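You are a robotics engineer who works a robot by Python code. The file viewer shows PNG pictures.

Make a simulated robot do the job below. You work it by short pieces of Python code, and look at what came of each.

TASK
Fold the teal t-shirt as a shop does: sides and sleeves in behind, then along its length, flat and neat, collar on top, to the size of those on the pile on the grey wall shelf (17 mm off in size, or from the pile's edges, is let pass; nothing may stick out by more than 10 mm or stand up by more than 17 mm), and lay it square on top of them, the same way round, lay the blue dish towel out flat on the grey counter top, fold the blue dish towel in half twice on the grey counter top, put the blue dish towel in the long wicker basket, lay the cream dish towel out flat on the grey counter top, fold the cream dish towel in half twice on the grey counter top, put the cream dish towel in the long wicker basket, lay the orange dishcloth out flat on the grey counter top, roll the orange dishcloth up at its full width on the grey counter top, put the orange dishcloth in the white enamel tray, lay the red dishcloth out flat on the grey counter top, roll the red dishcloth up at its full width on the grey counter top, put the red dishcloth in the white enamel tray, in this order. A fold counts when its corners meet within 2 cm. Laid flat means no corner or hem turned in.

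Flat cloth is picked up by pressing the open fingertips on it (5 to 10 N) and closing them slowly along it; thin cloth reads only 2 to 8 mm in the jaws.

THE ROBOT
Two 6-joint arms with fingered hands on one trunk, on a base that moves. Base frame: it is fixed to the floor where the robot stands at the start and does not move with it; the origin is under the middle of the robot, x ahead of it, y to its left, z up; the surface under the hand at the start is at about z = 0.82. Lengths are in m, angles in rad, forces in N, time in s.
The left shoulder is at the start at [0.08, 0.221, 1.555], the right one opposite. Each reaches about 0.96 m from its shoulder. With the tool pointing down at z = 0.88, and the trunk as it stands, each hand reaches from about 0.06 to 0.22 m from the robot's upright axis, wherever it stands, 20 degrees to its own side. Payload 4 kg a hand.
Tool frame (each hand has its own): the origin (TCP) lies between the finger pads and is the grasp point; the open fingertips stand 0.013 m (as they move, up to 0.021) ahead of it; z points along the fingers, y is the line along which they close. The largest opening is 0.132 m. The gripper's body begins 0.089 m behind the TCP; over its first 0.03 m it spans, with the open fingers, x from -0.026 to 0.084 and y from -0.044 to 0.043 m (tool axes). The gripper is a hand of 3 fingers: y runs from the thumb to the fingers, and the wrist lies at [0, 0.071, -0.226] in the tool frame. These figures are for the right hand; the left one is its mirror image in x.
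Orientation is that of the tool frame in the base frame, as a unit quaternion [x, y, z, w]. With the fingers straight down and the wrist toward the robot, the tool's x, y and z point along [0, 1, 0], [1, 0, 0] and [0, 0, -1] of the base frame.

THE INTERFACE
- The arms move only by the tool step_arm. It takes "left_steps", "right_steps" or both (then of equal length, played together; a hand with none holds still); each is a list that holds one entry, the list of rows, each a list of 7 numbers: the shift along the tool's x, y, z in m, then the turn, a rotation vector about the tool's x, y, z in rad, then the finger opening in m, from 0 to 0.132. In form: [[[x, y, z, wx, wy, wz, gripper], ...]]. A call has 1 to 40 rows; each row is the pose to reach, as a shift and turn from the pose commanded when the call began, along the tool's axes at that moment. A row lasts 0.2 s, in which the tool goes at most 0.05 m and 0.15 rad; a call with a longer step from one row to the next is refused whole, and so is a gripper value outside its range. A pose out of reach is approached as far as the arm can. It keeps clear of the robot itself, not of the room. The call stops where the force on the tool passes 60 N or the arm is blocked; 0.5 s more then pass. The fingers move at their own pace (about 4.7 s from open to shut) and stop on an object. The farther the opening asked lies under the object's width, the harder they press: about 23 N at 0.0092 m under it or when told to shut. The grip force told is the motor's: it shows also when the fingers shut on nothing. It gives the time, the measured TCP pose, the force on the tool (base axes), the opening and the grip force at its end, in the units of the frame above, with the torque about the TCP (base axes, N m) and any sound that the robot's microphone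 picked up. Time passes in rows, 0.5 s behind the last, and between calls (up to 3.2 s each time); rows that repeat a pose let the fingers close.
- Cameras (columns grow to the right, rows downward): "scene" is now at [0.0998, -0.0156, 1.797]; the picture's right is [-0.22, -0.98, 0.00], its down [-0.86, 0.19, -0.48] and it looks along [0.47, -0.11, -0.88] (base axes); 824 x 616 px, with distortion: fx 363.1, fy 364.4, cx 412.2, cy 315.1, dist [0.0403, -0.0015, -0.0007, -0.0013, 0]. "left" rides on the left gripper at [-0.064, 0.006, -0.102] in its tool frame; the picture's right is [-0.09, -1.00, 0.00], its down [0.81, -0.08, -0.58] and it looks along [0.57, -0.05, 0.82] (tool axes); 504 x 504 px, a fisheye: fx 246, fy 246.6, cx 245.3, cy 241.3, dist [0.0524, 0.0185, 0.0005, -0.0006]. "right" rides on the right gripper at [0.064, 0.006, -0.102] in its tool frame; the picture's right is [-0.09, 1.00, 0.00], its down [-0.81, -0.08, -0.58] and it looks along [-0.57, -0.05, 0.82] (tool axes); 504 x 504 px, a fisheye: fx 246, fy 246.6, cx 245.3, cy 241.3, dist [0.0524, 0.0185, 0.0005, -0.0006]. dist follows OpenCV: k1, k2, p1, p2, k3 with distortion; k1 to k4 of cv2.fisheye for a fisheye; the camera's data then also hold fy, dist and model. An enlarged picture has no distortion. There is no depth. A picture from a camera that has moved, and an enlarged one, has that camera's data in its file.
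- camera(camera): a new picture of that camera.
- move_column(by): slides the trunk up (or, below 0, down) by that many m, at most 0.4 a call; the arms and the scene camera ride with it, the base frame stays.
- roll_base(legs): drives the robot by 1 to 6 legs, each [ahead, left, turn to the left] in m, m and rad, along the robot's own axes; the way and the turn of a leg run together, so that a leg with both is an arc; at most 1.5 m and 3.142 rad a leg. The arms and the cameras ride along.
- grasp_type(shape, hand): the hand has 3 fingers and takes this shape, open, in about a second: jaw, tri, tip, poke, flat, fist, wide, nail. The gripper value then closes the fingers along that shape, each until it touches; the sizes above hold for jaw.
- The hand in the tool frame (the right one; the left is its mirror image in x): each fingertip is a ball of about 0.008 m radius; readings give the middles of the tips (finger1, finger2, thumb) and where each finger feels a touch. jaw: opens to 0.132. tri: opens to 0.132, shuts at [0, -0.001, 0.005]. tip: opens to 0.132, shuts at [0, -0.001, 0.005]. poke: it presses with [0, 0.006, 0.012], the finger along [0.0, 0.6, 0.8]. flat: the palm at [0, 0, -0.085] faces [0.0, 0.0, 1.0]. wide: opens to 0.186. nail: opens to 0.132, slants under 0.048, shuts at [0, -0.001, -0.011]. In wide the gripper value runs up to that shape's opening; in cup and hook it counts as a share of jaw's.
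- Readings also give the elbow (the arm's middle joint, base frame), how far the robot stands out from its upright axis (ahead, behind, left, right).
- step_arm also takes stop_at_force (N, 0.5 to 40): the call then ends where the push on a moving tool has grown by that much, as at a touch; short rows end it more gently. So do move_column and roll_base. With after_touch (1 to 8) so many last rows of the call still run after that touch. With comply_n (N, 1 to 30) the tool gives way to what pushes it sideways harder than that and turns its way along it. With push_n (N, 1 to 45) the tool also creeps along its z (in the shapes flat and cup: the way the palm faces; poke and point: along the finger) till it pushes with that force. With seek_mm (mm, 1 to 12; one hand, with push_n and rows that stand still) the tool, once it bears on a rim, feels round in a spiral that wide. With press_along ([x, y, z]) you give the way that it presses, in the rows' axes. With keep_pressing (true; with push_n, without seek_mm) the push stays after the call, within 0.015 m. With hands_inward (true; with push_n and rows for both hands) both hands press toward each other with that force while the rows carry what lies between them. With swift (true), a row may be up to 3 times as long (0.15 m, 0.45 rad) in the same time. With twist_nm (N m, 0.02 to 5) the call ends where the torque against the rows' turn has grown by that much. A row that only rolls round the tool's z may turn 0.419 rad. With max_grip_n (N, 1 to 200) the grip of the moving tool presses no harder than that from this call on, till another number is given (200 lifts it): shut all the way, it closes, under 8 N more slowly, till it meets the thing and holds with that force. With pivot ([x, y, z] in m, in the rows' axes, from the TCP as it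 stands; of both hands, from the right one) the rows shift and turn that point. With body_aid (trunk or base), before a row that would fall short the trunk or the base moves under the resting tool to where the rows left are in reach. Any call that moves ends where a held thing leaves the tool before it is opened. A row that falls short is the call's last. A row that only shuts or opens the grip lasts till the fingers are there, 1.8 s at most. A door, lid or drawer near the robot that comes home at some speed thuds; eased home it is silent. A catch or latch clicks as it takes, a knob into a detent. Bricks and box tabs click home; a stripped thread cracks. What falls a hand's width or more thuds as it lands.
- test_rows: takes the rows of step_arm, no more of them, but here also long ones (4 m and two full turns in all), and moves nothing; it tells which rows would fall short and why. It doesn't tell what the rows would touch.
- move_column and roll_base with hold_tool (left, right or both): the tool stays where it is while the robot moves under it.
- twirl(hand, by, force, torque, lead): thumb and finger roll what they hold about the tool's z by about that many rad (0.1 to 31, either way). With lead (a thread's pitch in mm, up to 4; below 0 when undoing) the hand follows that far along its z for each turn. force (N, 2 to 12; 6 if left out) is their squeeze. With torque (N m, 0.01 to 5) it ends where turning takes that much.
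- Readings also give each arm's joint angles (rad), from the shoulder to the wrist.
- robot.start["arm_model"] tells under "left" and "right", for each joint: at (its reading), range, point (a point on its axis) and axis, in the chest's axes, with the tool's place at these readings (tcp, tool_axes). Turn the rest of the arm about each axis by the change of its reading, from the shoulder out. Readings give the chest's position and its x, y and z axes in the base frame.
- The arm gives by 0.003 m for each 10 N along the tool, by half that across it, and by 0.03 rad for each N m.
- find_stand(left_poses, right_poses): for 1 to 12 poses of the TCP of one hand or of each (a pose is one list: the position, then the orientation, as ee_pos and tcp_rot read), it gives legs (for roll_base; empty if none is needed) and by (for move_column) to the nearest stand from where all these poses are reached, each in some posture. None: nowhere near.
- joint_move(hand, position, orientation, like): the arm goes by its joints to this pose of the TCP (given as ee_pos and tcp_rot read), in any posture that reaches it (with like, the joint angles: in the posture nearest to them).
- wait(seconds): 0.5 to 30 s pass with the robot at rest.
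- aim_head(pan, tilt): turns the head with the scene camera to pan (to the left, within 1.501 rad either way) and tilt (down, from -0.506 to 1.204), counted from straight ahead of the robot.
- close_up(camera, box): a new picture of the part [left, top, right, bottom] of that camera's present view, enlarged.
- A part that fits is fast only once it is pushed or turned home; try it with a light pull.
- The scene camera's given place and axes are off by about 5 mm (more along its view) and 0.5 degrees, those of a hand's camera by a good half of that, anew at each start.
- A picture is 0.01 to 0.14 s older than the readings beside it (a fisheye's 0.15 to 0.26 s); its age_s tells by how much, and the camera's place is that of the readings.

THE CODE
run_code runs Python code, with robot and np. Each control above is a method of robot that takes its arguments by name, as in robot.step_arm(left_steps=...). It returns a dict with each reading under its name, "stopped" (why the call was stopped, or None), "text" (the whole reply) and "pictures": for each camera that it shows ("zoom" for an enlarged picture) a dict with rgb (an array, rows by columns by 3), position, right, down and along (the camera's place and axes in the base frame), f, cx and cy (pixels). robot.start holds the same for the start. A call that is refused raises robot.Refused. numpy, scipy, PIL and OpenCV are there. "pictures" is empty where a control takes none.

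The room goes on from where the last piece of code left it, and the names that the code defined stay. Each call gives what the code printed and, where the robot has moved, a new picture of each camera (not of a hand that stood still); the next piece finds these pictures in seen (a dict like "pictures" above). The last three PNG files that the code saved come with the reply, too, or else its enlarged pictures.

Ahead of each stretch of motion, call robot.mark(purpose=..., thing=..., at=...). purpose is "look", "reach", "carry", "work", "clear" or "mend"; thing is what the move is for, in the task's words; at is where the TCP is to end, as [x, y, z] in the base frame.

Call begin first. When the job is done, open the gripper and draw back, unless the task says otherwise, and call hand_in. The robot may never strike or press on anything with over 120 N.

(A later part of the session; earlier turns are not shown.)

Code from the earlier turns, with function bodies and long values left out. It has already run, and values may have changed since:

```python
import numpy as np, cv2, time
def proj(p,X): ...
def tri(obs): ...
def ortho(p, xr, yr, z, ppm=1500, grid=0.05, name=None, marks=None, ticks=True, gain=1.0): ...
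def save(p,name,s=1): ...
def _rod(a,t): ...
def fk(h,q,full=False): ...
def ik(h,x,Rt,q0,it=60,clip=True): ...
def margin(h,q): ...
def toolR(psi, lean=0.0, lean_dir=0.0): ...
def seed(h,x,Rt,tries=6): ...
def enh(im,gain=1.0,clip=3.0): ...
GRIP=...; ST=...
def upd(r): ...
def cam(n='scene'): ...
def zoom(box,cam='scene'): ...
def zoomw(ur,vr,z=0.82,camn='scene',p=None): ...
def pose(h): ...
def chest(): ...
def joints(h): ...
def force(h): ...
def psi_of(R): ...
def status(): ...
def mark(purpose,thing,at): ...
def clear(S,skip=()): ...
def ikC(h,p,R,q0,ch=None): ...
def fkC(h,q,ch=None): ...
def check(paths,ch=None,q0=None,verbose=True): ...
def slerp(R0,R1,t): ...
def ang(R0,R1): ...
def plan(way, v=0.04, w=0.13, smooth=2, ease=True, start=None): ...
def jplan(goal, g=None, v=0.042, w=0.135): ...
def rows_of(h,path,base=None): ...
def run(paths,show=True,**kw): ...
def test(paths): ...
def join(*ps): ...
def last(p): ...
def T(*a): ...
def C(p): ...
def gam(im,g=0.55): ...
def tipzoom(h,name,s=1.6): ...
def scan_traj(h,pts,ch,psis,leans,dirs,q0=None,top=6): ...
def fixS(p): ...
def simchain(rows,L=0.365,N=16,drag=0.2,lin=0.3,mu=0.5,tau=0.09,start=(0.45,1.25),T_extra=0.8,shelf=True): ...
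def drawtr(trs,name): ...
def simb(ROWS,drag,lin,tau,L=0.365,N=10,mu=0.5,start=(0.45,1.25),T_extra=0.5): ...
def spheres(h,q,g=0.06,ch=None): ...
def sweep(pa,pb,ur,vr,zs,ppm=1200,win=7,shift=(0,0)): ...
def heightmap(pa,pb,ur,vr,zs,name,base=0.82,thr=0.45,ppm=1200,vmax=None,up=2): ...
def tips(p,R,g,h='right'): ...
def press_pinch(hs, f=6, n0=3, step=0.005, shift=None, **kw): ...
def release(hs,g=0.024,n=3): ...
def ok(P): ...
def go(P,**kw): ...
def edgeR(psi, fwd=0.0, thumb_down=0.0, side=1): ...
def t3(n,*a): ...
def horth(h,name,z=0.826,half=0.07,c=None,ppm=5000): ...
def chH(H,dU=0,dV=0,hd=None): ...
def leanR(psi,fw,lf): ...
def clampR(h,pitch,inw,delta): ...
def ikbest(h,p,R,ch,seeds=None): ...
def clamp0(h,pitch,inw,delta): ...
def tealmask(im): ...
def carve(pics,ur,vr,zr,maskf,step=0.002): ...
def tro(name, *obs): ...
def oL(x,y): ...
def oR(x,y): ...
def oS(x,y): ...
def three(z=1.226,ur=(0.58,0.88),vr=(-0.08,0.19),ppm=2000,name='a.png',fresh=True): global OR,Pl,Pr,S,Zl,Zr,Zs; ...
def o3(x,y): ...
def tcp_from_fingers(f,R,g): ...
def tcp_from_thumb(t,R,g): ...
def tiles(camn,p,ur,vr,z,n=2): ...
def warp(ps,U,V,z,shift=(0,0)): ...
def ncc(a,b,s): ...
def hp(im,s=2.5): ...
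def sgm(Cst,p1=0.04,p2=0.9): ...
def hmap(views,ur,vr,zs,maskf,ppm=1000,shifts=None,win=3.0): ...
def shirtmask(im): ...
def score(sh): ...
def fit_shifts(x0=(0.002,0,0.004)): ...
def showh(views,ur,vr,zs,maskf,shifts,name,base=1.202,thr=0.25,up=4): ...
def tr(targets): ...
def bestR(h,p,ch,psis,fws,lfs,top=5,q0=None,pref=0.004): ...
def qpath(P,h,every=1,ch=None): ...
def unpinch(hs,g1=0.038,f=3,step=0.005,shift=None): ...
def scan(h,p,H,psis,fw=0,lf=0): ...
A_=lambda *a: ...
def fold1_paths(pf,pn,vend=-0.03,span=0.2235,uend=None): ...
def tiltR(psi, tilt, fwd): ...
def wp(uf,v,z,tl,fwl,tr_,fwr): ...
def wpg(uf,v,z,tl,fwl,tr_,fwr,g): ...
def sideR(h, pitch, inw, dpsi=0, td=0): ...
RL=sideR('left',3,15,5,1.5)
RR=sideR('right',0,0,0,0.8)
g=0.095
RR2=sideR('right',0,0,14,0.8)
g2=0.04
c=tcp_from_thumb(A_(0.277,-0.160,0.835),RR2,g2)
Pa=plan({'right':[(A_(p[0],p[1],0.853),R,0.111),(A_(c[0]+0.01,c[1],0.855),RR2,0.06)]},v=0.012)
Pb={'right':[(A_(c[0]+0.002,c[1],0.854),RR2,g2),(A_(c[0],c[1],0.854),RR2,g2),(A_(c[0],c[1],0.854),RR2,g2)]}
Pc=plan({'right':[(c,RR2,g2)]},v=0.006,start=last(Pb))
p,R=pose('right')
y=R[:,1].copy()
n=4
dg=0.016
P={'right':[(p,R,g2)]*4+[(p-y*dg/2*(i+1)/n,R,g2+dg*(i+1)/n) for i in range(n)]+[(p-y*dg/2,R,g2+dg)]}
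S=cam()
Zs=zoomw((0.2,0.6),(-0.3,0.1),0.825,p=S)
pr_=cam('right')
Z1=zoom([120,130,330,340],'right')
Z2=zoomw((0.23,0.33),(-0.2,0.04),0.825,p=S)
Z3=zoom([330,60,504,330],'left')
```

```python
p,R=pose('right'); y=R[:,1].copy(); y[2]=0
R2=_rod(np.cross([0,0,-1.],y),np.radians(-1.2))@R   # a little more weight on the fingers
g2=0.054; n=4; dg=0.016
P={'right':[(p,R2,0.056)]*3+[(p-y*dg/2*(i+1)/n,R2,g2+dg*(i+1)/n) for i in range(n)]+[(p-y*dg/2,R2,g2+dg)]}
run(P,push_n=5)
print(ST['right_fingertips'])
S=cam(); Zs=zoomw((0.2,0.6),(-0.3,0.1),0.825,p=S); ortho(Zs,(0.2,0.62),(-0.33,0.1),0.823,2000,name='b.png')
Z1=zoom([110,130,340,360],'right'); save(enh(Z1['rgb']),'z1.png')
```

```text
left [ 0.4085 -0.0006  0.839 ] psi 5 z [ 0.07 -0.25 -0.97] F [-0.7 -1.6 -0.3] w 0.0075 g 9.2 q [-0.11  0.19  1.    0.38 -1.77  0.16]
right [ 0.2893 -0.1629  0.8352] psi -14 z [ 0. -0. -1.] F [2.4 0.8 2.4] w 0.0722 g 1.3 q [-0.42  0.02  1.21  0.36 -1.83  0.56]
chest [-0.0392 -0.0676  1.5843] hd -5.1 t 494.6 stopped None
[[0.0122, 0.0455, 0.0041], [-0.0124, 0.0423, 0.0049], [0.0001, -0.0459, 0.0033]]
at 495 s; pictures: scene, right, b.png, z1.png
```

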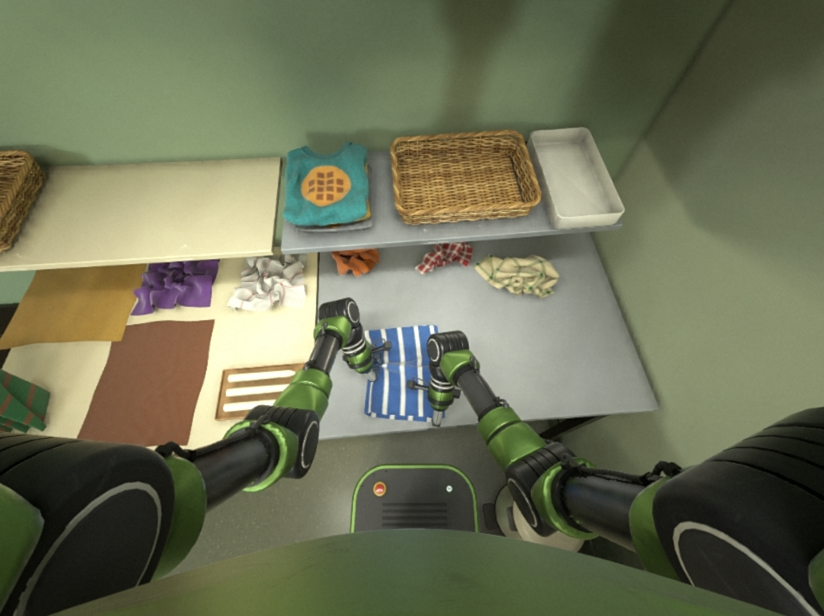

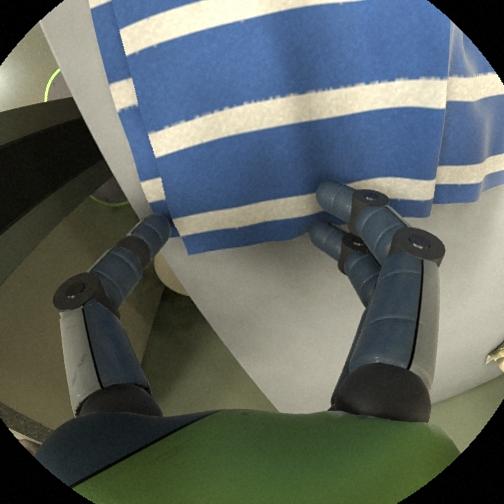

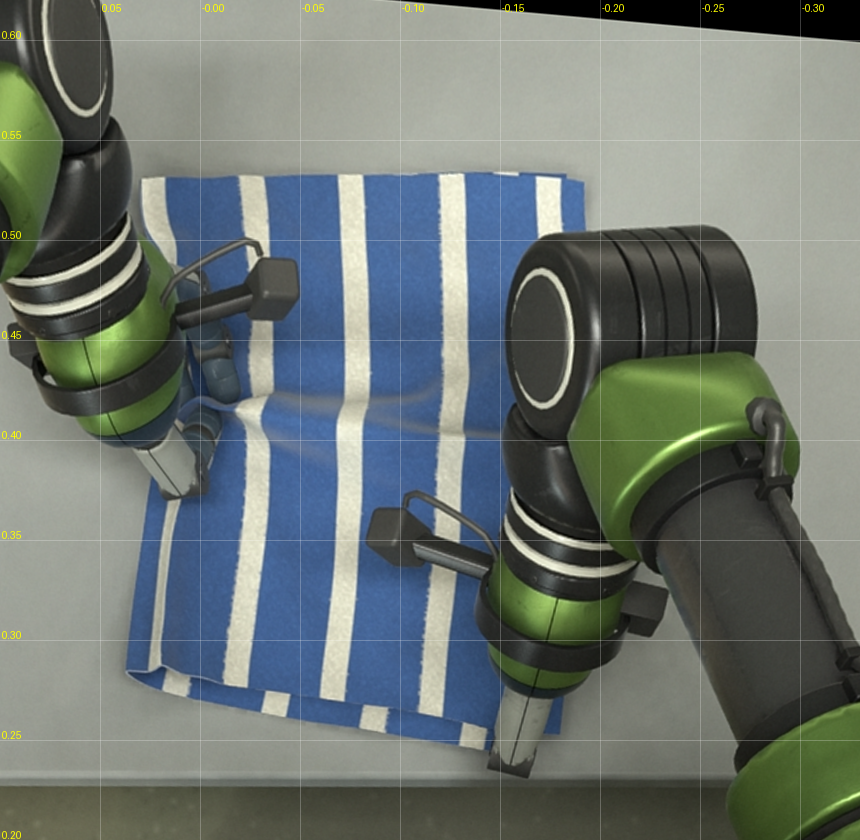

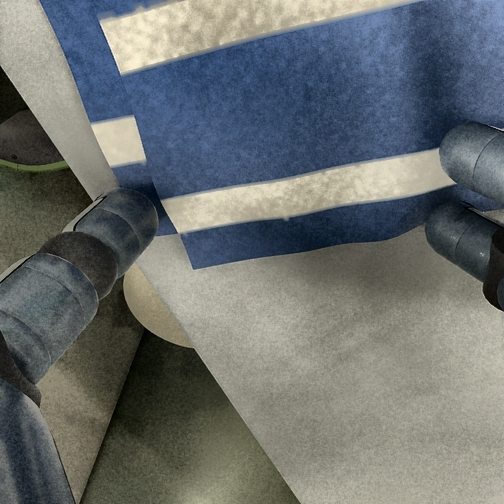

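```python
pl,Rl=pose('left'); pr,Rr_=pose('right'); gr=GRIP['right']
mark('mend','blue dish towel',[0.31,0.012,0.87])
Pa={'left':[(pl,Rl,0.016),(pl+A_(0,0,0.002),Rl,0.024),(pl+A_(0,0,0.004),Rl,0.03)],
    'right':[(pr+A_(0,0,0.006),Rr_,gr),(pr+A_(0,0,0.014),Rr_,gr),(pr+A_(0,0,0.024),Rr_,gr)]}
Pb=plan({'left':[(A_(0.415,0.008,0.872),sideR('left',8,14,12,1.5),0.034),(A_(0.47,0.03,0.885),leanR(55,10,-6),0.04),(A_(0.502,0.022,0.875),edgeR(90,4,1.2),0.042)],
         'right':[(A_(0.285,-0.16,0.875),sideR('right',6,0,30,0),0.06),(A_(0.285,-0.09,0.885),leanR(-65,4,3),0.05),(A_(0.305,0.02,0.875),edgeR(-92,0,1.2),0.042)]},v=0.03,start=last(Pa))
P=join(Pa,Pb)
go(P)
upd(robot.move_column(by=-0.08,hold_tool='both')); status()
horth('left','l.png',0.824,0.07); horth('right','r.png',0.824,0.07)
S=cam(); Zs=zoomw((0.2,0.6),(-0.3,0.1),0.825,p=S); ortho(Zs,(0.2,0.62),(-0.33,0.1),0.823,2000,name='a.png')
```

```text
chk left n 18 err 0.0001 [] jmargin 0.21 dq 0.12 clear 0.031 tknuckle/counter@0 q [-0.04  0.2   1.11  0.71 -1.24  1.46]
 chk right n 18 err 0.0001 [] jmargin 0.11 dq 0.14 clear 0.037 tknuckle/counter@0 q [-0.8   0.04  1.32  0.6  -0.95  2.07]
 arms apart 0.053 palm/cam@15
left [0.5013 0.0219 0.8754] psi 90 z [ 0.08  0.02 -1.  ] F [-0.5 -1.   0.1] w 0.041 g 0.1 q [-0.04  0.18  1.14  0.71 -1.24  1.46]
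right [0.305  0.02   0.8737] psi -92 z [-0.01 -0.02 -1.  ] F [ 0.7  0.2 -0.4] w 0.0414 g 0.0 q [-0.81  0.04  1.32  0.6  -0.95  2.08]
chest [-0.0393 -0.0673  1.5843] hd -5.1 t 499.0 stopped None
left [0.5015 0.0222 0.8759] psi 90 z [ 0.08  0.01 -1.  ] F [-0.4 -1.1  0.2] w 0.041 g 0.1 q [-0.04  0.13  1.45  0.67 -1.44  1.62]
right [0.3051 0.0201 0.8741] psi -92 z [-0.01 -0.02 -1.  ] F [0.8 0.3 0.3] w 0.0414 g 0.1 q [-0.81 -0.01  1.61  0.53 -1.15  2.22]
chest [-0.0394 -0.0672  1.5056] hd -5.1 t 500.8 stopped None
at 501 s; pictures: scene, right, left, l.png, r.png, a.png
```

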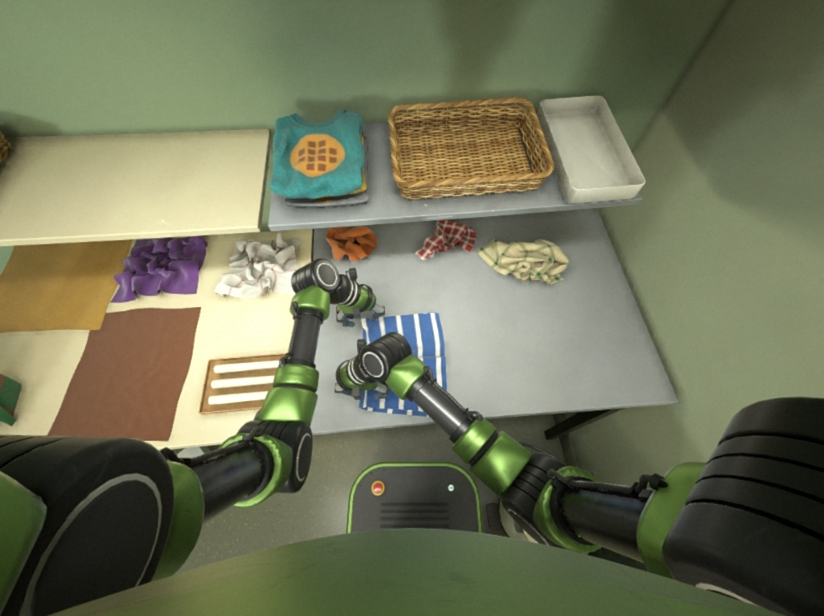

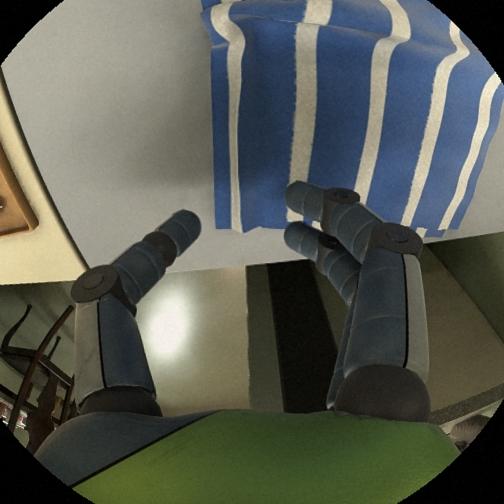

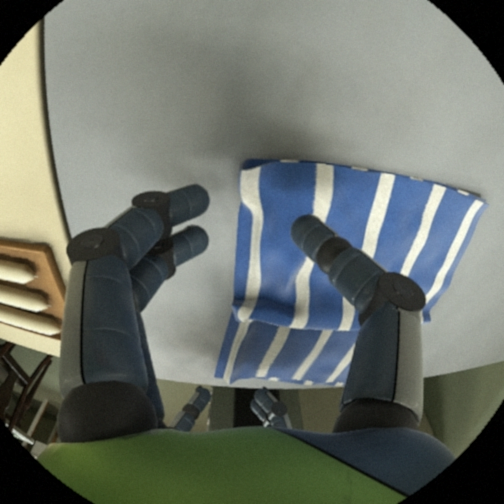

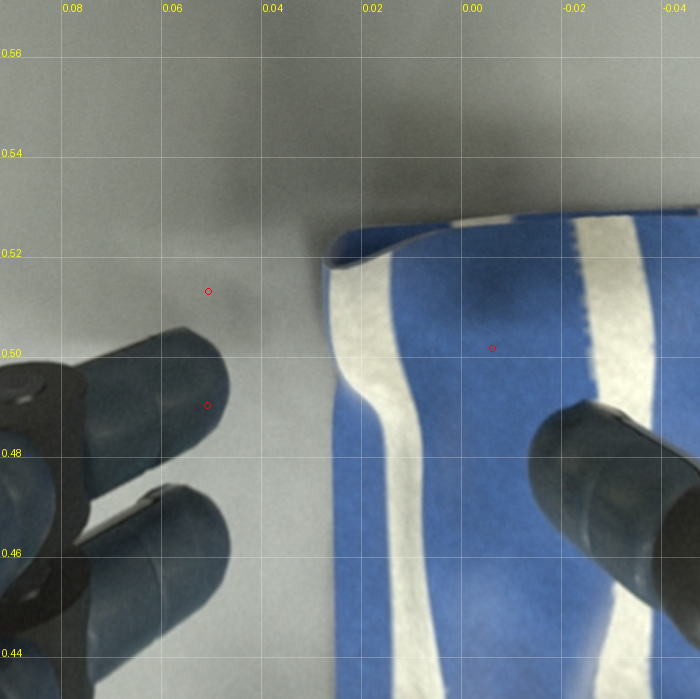

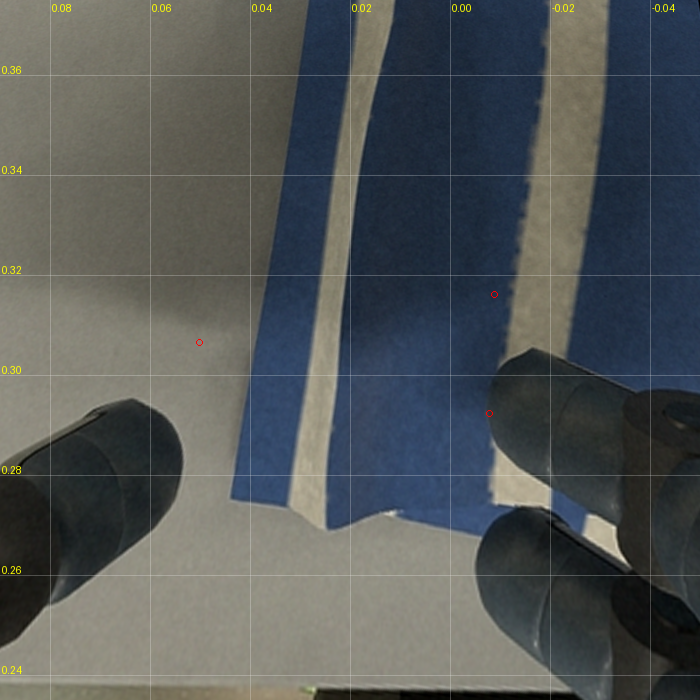

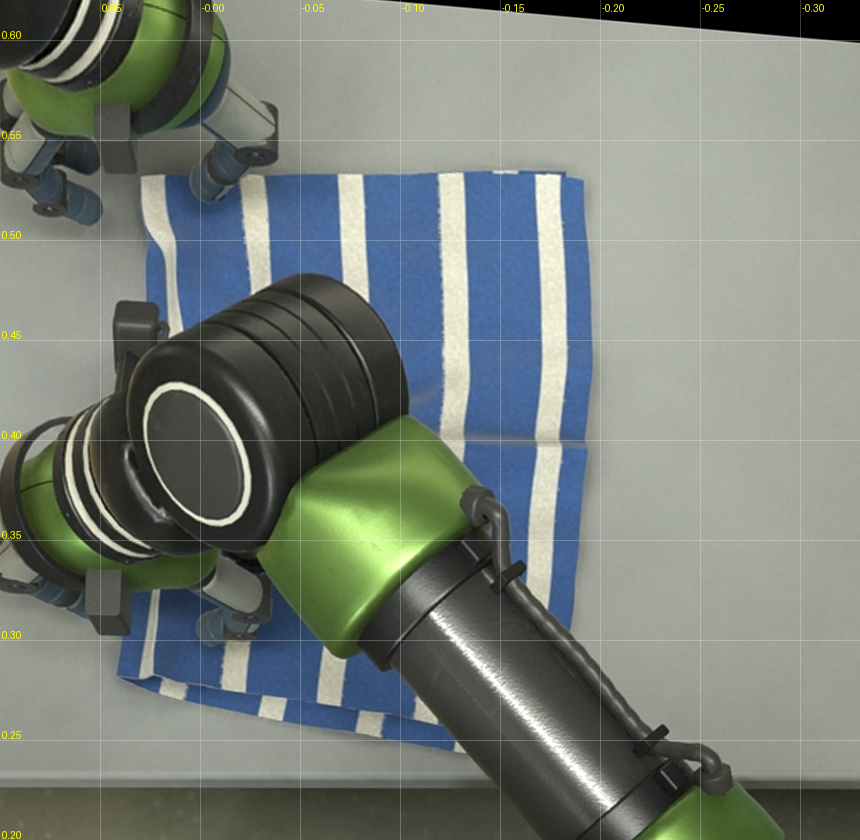

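```python
g=0.042
RR=edgeR(-98,0,1.0); RL=edgeR(90,0,1.0)
cr=tcp_from_fingers(A_(0.299,0.001,0.835),RR,g); cr[2]=0.840
cl=tcp_from_thumb(A_(0.501,-0.009,0.835),RL,g); cl[2]=0.840
print(cr,tips(cr,RR,g)); print(cl,tips(cl,RL,g))
P=plan({'left':[(cl+A_(0,0,0.015),RL,g),(cl,RL,g)],'right':[(cr+A_(0,0,0.015),RR,g),(cr,RR,g)]},v=0.009)
go(P,show=False)
press_pinch(['left','right'],f=6,step=0.004,shift={'left':-1,'right':1})
Z1=zoom([160,120,340,300],'right'); save(enh(Z1['rgb']),'z1.png')
Z2=zoom([160,130,340,310],'left'); save(enh(Z2['rgb']),'z2.png')
S=cam(); Zs=zoomw((0.2,0.6),(-0.3,0.1),0.825,p=S); ortho(Zs,(0.2,0.62),(-0.33,0.1),0.823,2000,name='a.png')
```

```text
[0.303  0.0298 0.84  ] [array([ 0.3109, -0.0007,  0.8355]), array([0.2871, 0.0027, 0.8355]), array([0.3072, 0.0594, 0.8355])]
[0.501  0.0209 0.84  ] [array([0.489 , 0.05  , 0.8355]), array([0.513 , 0.05  , 0.8355]), array([ 0.501 , -0.009 ,  0.8355])]
 chk left n 7 err 0.0001 [] jmargin 0.58 dq 0.05 clear 0.034 wrist/shelf@2 q [-0.04  0.21  1.24  0.69 -1.39  1.59]
 chk right n 7 err 0.0001 [] jmargin 0.70 dq 0.04 clear 0.035 tknuckle/counter@6 q [-0.84  0.    1.49  0.49 -0.99  2.29]
 arms apart 0.049 fore/wrist@3
left [0.5015 0.0004 0.8333] psi 90 z [ 0.    0.02 -1.  ] F [-0.7  0.4  6.3] w 0.011 g 8.5 q [-0.09  0.22  1.21  0.68 -1.35  1.61]
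right [0.3008 0.0093 0.8333] psi -98 z [ 0.   -0.02 -1.  ] F [0.3 0.5 8. ] w 0.009 g 9.0 q [-0.81 -0.04  1.52  0.51 -0.99  2.25]
chest [-0.0409 -0.0673  1.5058] hd -5.1 t 506.4 stopped None
left tips [[-0.012, 0.0082, 0.0041], [0.0122, 0.0087, 0.0028], [-0.0003, -0.0081, 0.0011]]
right tips [[0.0117, 0.0084, 0.0033], [-0.0116, 0.0078, 0.0031], [0.0001, -0.0084, 0.0023]]
at 506 s; pictures: scene, right, left, z1.png, z2.png, a.png
```

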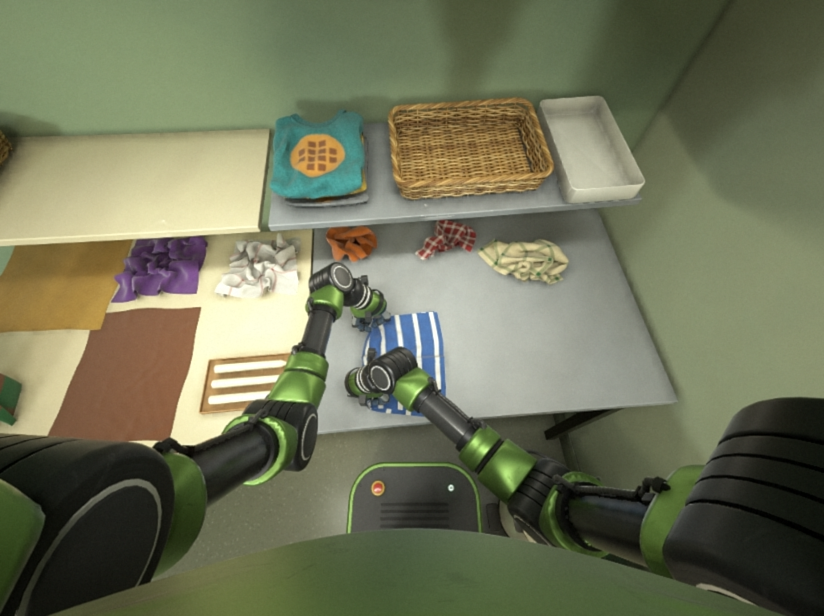

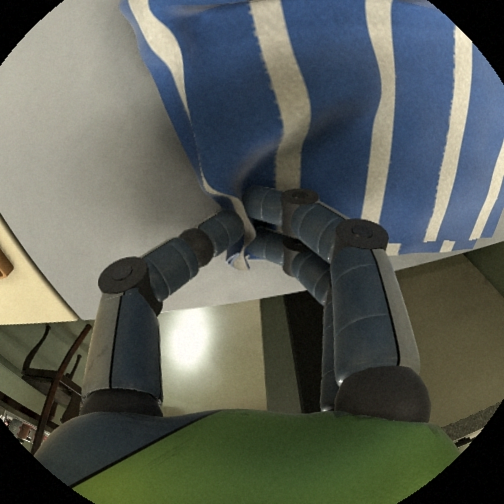

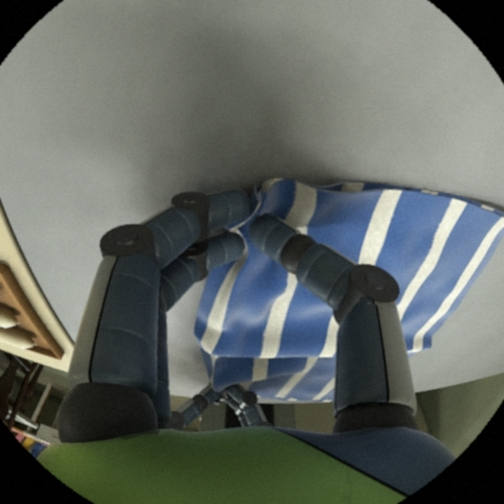

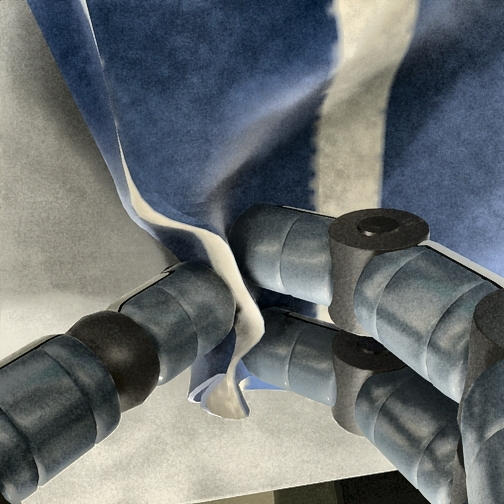

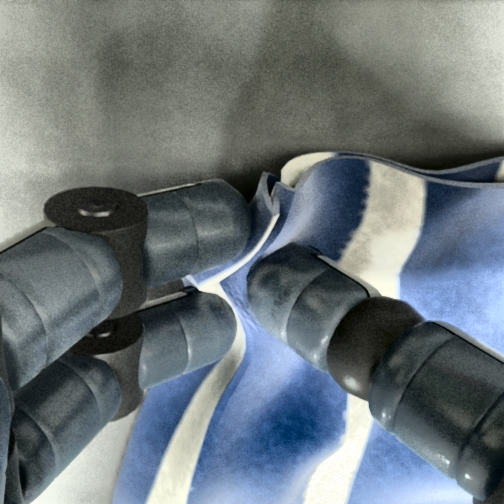

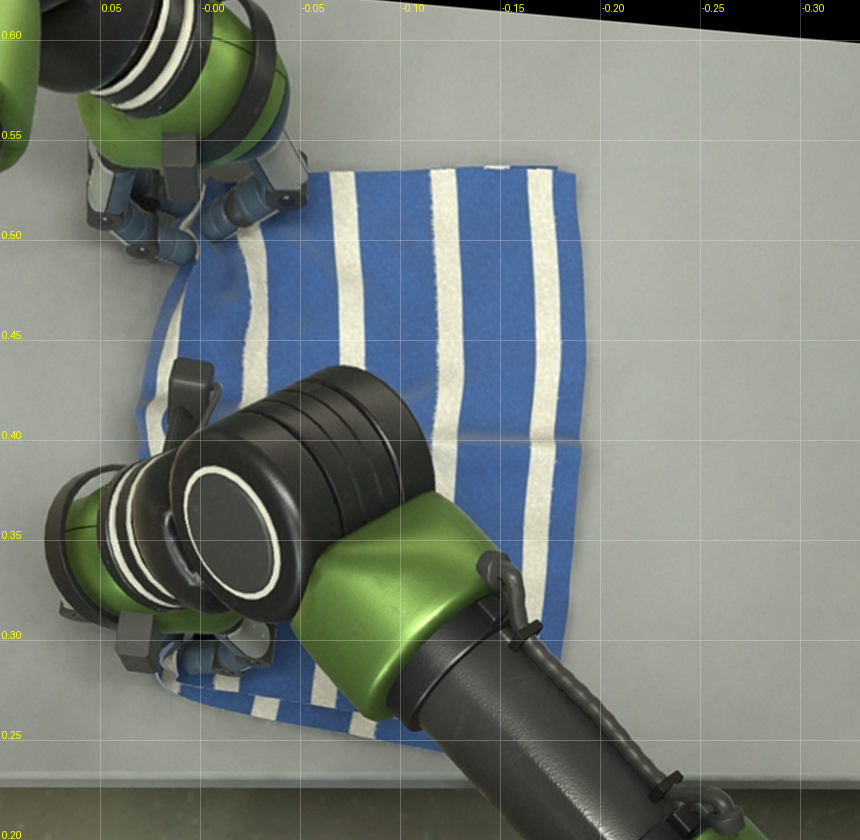

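```python
d=0.235
def wq(uf,v,z,fwl,lfl,fwr,lfr,g=0,dd=None):
    return (A_(uf,v,z),leanR(90,fwl,lfl),g),(A_(uf-(dd or d),v,z),leanR(-90,fwr,lfr),g)
Wl=[wq(0.508,0.002,0.875,4,0,1,0,dd=0.222),wq(0.508,0.005,0.96,16,0,5,0,dd=0.234),wq(0.505,0.01,1.055,25,0,8,0)]
Wd=[wq(0.508,-0.035,1.034,24,2,8,2),wq(0.513,-0.07,1.012,22,4,7,4),wq(0.518,-0.16,0.935,14,8,4,12),wq(0.52,-0.235,0.855,8,10,2,20)]
P=plan({'left':[w[0] for w in Wl],'right':[w[1] for w in Wl]},v=[0.012,0.022,0.022])
P2=plan({'left':[w[0] for w in Wd],'right':[w[1] for w in Wd]},v=[0.014,0.014,0.02,0.02],start=last(P))
check(P2)
mark('mend','blue dish towel',Wl[-1][1][0])
go(P,minclear=0.005)
S=cam(); Z1=zoom([290,250,430,430]); save(enh(Z1['rgb']),'z1.png')
```

```text
chk left n 20 err 0.0000 [] jmargin 0.50 dq 0.84 clear 0.013 cam/shelf@7 q [-0.59  0.58  0.73  0.41 -0.91  2.01]
 chk right n 20 err 0.0000 [] jmargin 0.27 dq 0.68 clear 0.031 fknuckle/counter@19 q [ 0.22 -0.25  1.66  1.   -1.74  1.25]
 arms apart 0.008 fore/palm@0
 chk left n 14 err 0.0000 [] jmargin 0.49 dq 0.10 clear 0.018 cam/shelf@10 q [-0.09  0.01  2.05  0.61 -1.52  1.73]
 chk right n 14 err 0.0001 [] jmargin 0.37 dq 0.07 clear 0.032 tknuckle/counter@0 q [-0.9  -0.07  2.2   0.38 -1.52  2.43]
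 arms apart 0.006 fore/palm@13
left [0.5046 0.0104 1.0527] psi 90 z [ 0.42 -0.   -0.91] F [-2.3 -0.8  0.1] w 0.0085 g 9.1 q [-0.09 -0.    2.06  0.62 -1.51  1.73]
right [0.2703 0.0092 1.0522] psi -90 z [ 0.13 -0.01 -0.99] F [ 2.   0.4 -0.5] w 0.0067 g 9.4 q [-0.9  -0.07  2.2   0.37 -1.52  2.43]
chest [-0.0399 -0.0673  1.5057] hd -5.1 t 509.7 stopped None
at 510 s; pictures: scene, right, left, z1.png
```

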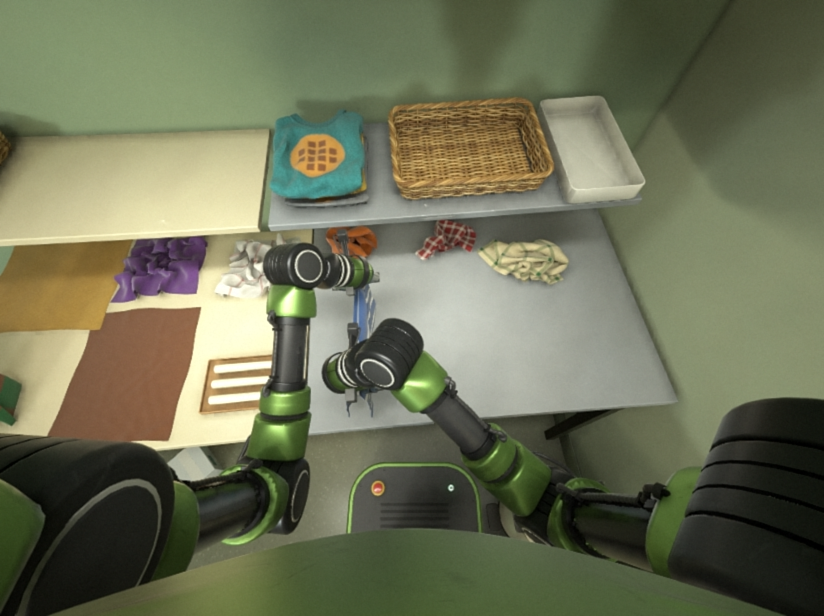

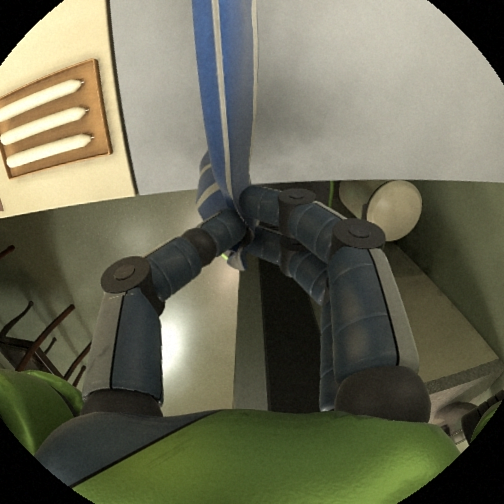

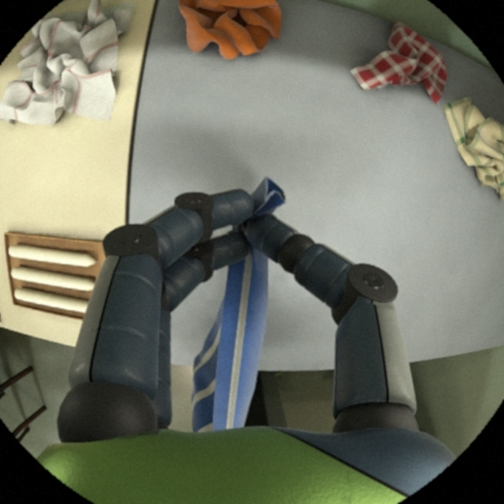

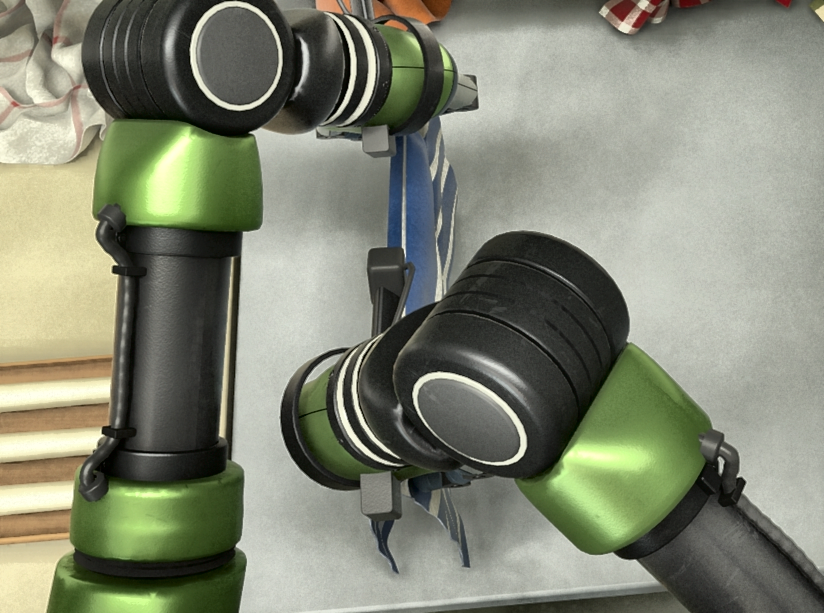

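```python
Wd=[wq(0.507,-0.035,1.030,24,0,8,0),wq(0.511,-0.09,1.012,23,0,7,3),wq(0.515,-0.135,0.985,20,2,6,6),wq(0.518,-0.20,0.925,14,5,4,12),wq(0.52,-0.265,0.858,10,6,2,20)]
P2=plan({'left':[w[0] for w in Wd],'right':[w[1] for w in Wd]},v=[0.014,0.014,0.016,0.02,0.02])
mark('mend','blue dish towel',Wd[-1][1][0])
go(P2,minclear=0.003)
S=cam(); Zs=zoomw((0.2,0.6),(-0.35,0.05),0.825,p=S); ortho(Zs,(0.2,0.62),(-0.38,0.05),0.823,2000,name='a.png')
```

```text
chk left n 23 err 0.0001 [] jmargin 0.50 dq 0.13 clear 0.016 cam/shelf@9 q [-0.62  0.59  0.7   0.47 -0.83  1.98]
 chk right n 23 err 0.0001 [] jmargin 0.18 dq 0.08 clear 0.034 fknuckle/counter@22 q [ 0.32 -0.23  1.65  0.98 -1.83  1.2 ]
 arms apart 0.009 fore/palm@0
left [ 0.5212 -0.2654  0.8565] psi 91 z [ 0.18  0.11 -0.98] F [-2.5 -0.5  0.2] w 0.0086 g 9.0 q [-0.62  0.58  0.73  0.45 -0.84  2.  ]
right [ 0.2851 -0.2649  0.8573] psi -90 z [ 0.04  0.35 -0.94] F [3.6 0.8 1.6] w 0.0066 g 8.8 q [ 0.33 -0.24  1.66  0.98 -1.83  1.2 ]
chest [-0.0396 -0.0693  1.5057] hd -5.1 t 515.8 stopped None
at 516 s; pictures: scene, right, left, a.png
```

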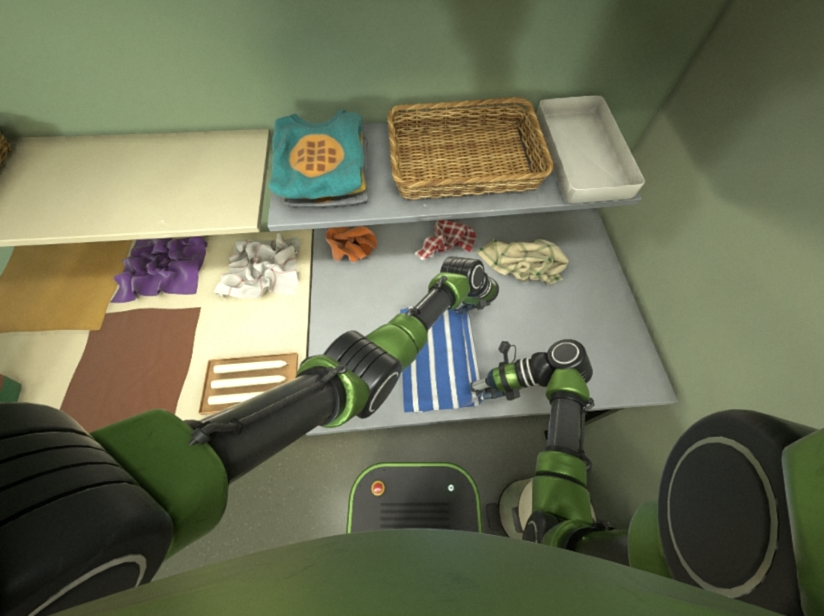

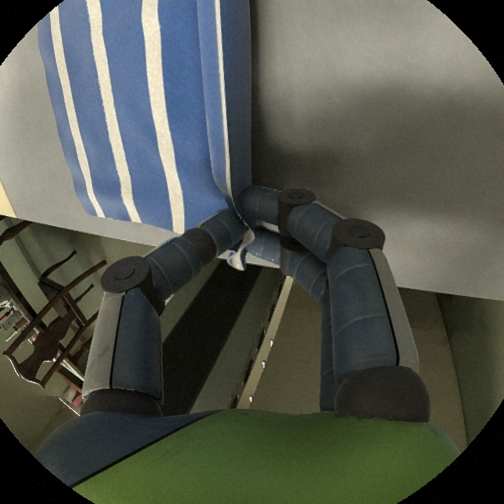

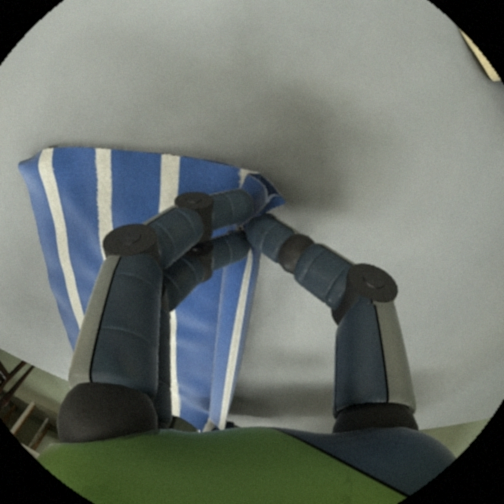

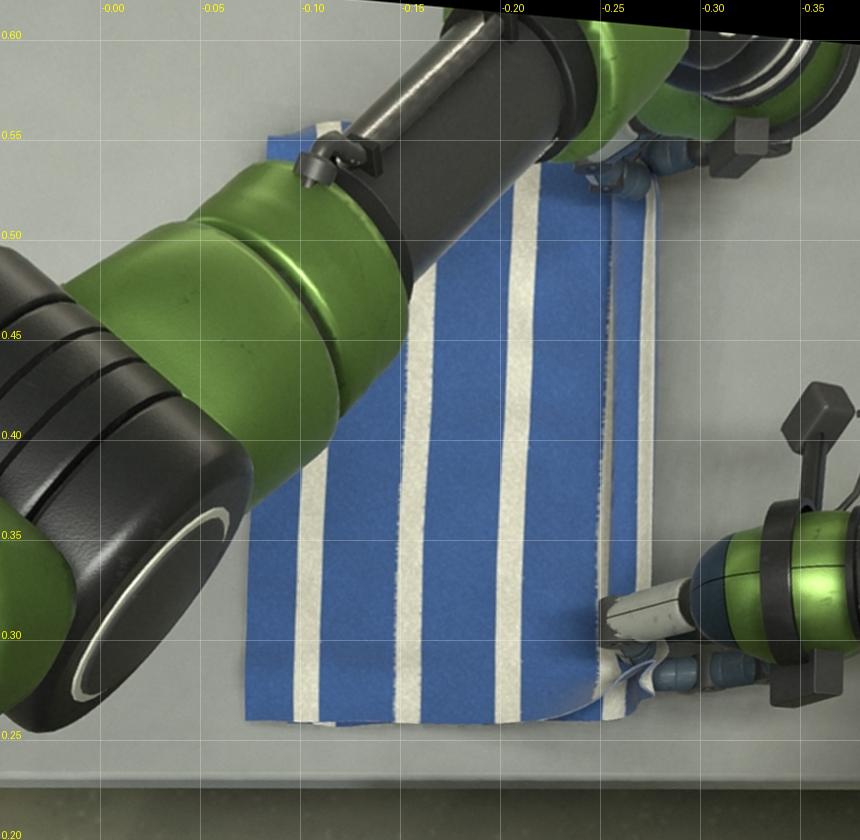

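```python
mark('mend','blue dish towel',[0.27,-0.275,1.055])
upd(robot.move_column(by=0.045))
Wl=[wq(0.512,-0.268,0.97,18,3,8,6),wq(0.506,-0.28,1.055,25,0,13,-4)]
Wd=[wq(0.508,-0.235,1.030,24,-2,12,-5),wq(0.513,-0.18,1.010,23,-4,10,-6),wq(0.518,-0.14,0.983,20,-8,8,-8),wq(0.523,-0.08,0.925,12,-16,4,-13),wq(0.526,-0.02,0.858,5,-24,2,-18)]
P=plan({'left':[w[0] for w in Wl],'right':[w[1] for w in Wl]},v=0.022)
P2=plan({'left':[w[0] for w in Wd],'right':[w[1] for w in Wd]},v=[0.014,0.014,0.016,0.02,0.02],start=last(P))
hold={h:[P[h][-1]]*3 for h in P}
go(join(P,hold),minclear=0.005,show=False)
go(P2,minclear=0.005)
S=cam(); Zs=zoomw((0.2,0.6),(-0.3,0.1),0.825,p=S); ortho(Zs,(0.2,0.62),(-0.33,0.1),0.823,2000,name='a.png')
```

```text
chk left n 13 err 0.0000 [] jmargin 0.72 dq 0.14 clear 0.017 cam/shelf@5 q [-0.7   0.34  1.49  0.26 -1.07  2.16]
 chk right n 13 err 0.0001 [] jmargin 0.19 dq 0.12 clear 0.083 fknuckle/counter@0 q [ 0.1  -0.45  2.37  0.68 -1.79  1.5 ]
 arms apart 0.066 hand/cam@9
 chk left n 22 err 0.0001 [] jmargin 0.68 dq 0.12 clear 0.015 cam/shelf@9 q [ 0.07  0.32  0.84  1.18 -1.33  1.13]
 chk right n 22 err 0.0001 [] jmargin 0.20 dq 0.09 clear 0.037 tknuckle/counter@21 q [-0.9   0.03  1.41  0.26 -1.15  2.29]
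 arms apart 0.066 hand/cam@0
left [ 0.5275 -0.0194  0.8572] psi 89 z [ 0.09 -0.41 -0.91] F [-2.6 -1.7  0.2] w 0.0085 g 9.6 q [ 0.07  0.31  0.85  1.18 -1.33  1.13]
right [ 0.2897 -0.0191  0.8581] psi -90 z [ 0.04 -0.31 -0.95] F [ 1.8  0.2 -0.9] w 0.0066 g 8.8 q [-0.91  0.03  1.42  0.26 -1.15  2.3 ]
chest [-0.0392 -0.067   1.5499] hd -5.1 t 525.0 stopped None
at 525 s; pictures: scene, right, left, a.png
```

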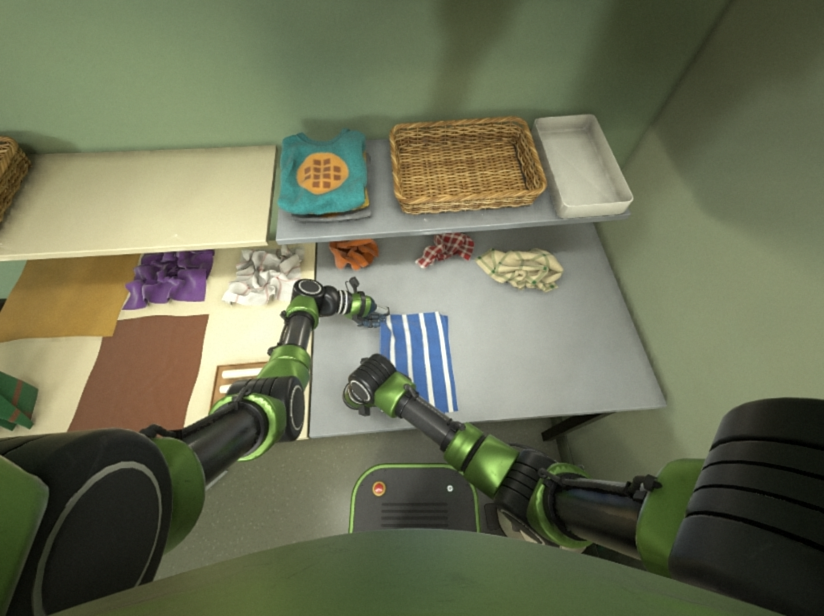

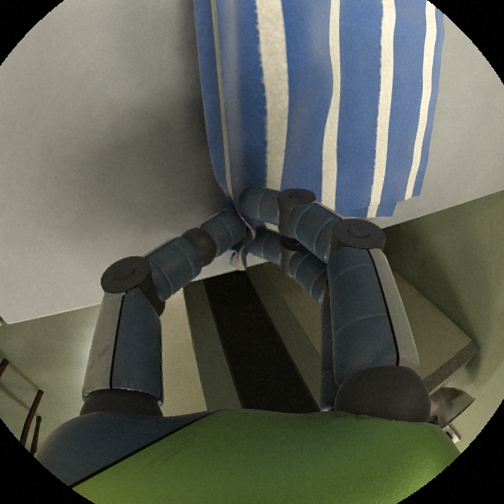

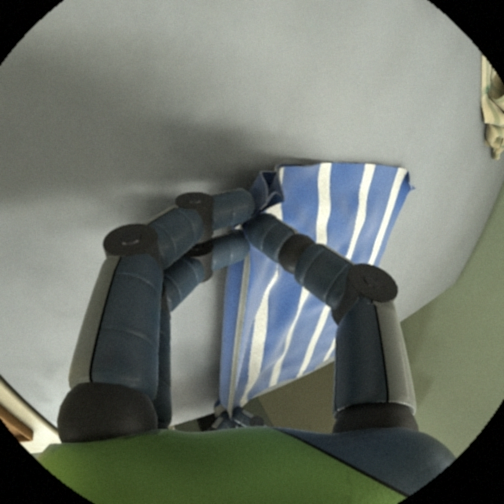

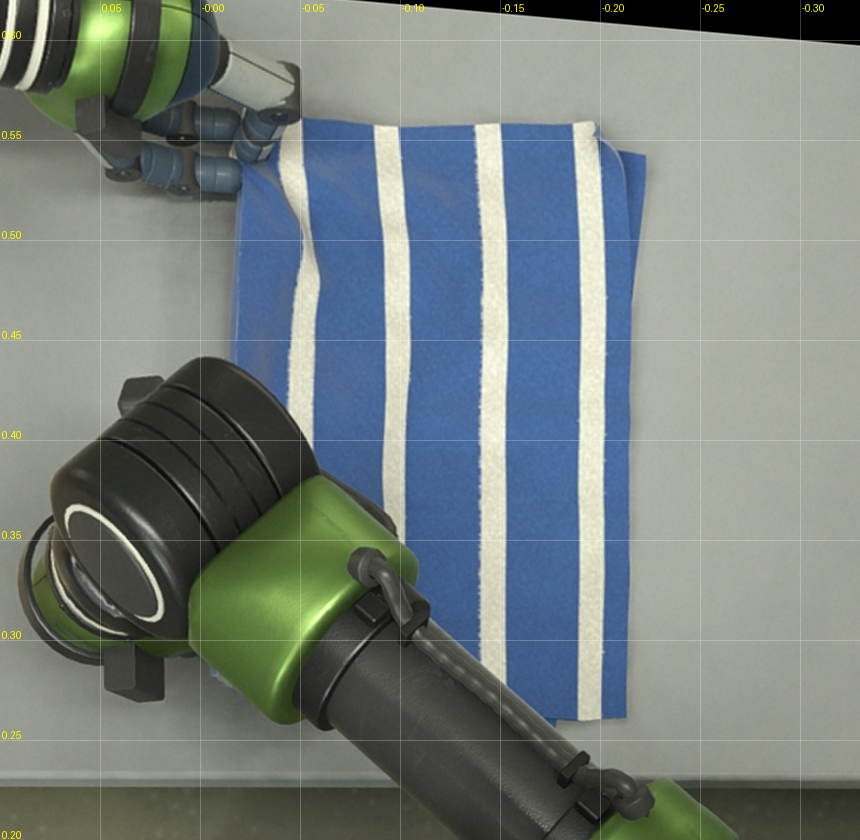

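```python
Z1=zoomw((0.5,0.57),(-0.24,-0.16),0.825,p=S); save(enh(Z1['rgb']),'z1.png')
Z2=zoom([340,140,450,250],'right'); save(enh(Z2['rgb']),'z2.png')
Z3=zoom([350,140,440,230],'left'); save(enh(Z3['rgb']),'z3.png')
```

```text
at 525 s; pictures: z1.png, z2.png, z3.png
```

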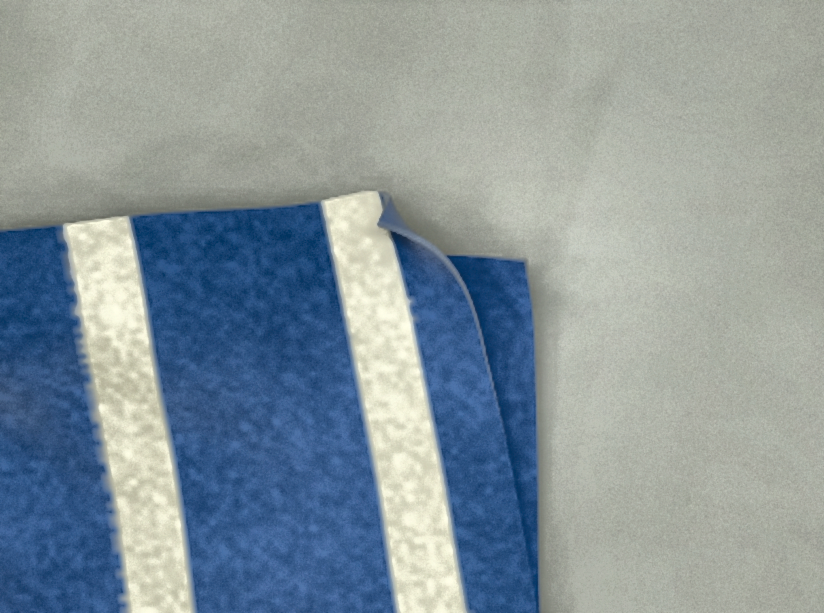

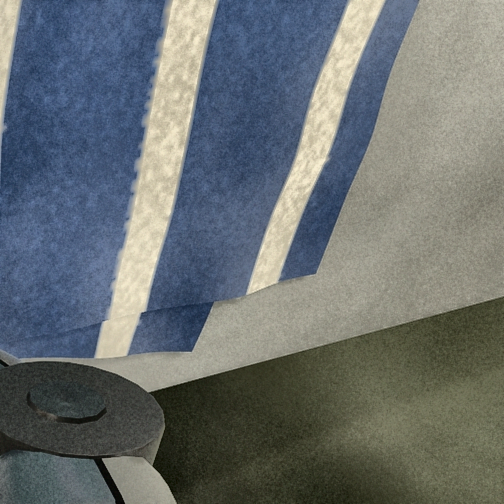

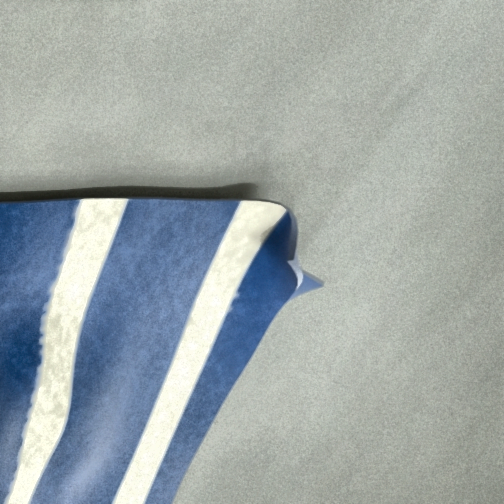

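```python
mark('mend','blue dish towel',[0.28,-0.235,1.06])
upd(robot.move_column(by=0.034))
d=0.232
Wl=[wq(0.52,-0.10,0.965,16,-14,0,-14),wq(0.51,-0.235,1.06,25,-4,-2,-10)]
P=plan({'left':[w[0] for w in Wl],'right':[w[1] for w in Wl]},v=0.025)
go(P,minclear=0.005)
S=cam(); Z1=zoom([400,290,540,440]); save(enh(Z1['rgb']),'z1.png')
```

```text
chk left n 14 err 0.0001 [] jmargin 0.69 dq 0.13 clear 0.008 cam/shelf@8 q [-0.6   0.23  1.54  0.41 -1.    2.01]
 chk right n 14 err 0.0001 [] jmargin 0.16 dq 0.09 clear 0.074 tknuckle/counter@0 q [-0.19 -0.27  2.19  0.55 -1.85  1.86]
 arms apart 0.043 hand/cam@13
left [ 0.5104 -0.2369  1.0612] psi 89 z [ 0.42 -0.07 -0.9 ] F [-1.2 -0.7  0. ] w 0.0083 g 8.8 q [-0.6   0.23  1.55  0.41 -1.01  2.02]
right [ 0.2774 -0.2363  1.0598] psi -90 z [-0.04 -0.17 -0.98] F [ 1.4  0.7 -0.5] w 0.0066 g 9.0 q [-0.2  -0.28  2.2   0.55 -1.85  1.87]
chest [-0.0398 -0.0689  1.584 ] hd -5.1 t 529.9 stopped None
at 530 s; pictures: scene, right, left, z1.png
```

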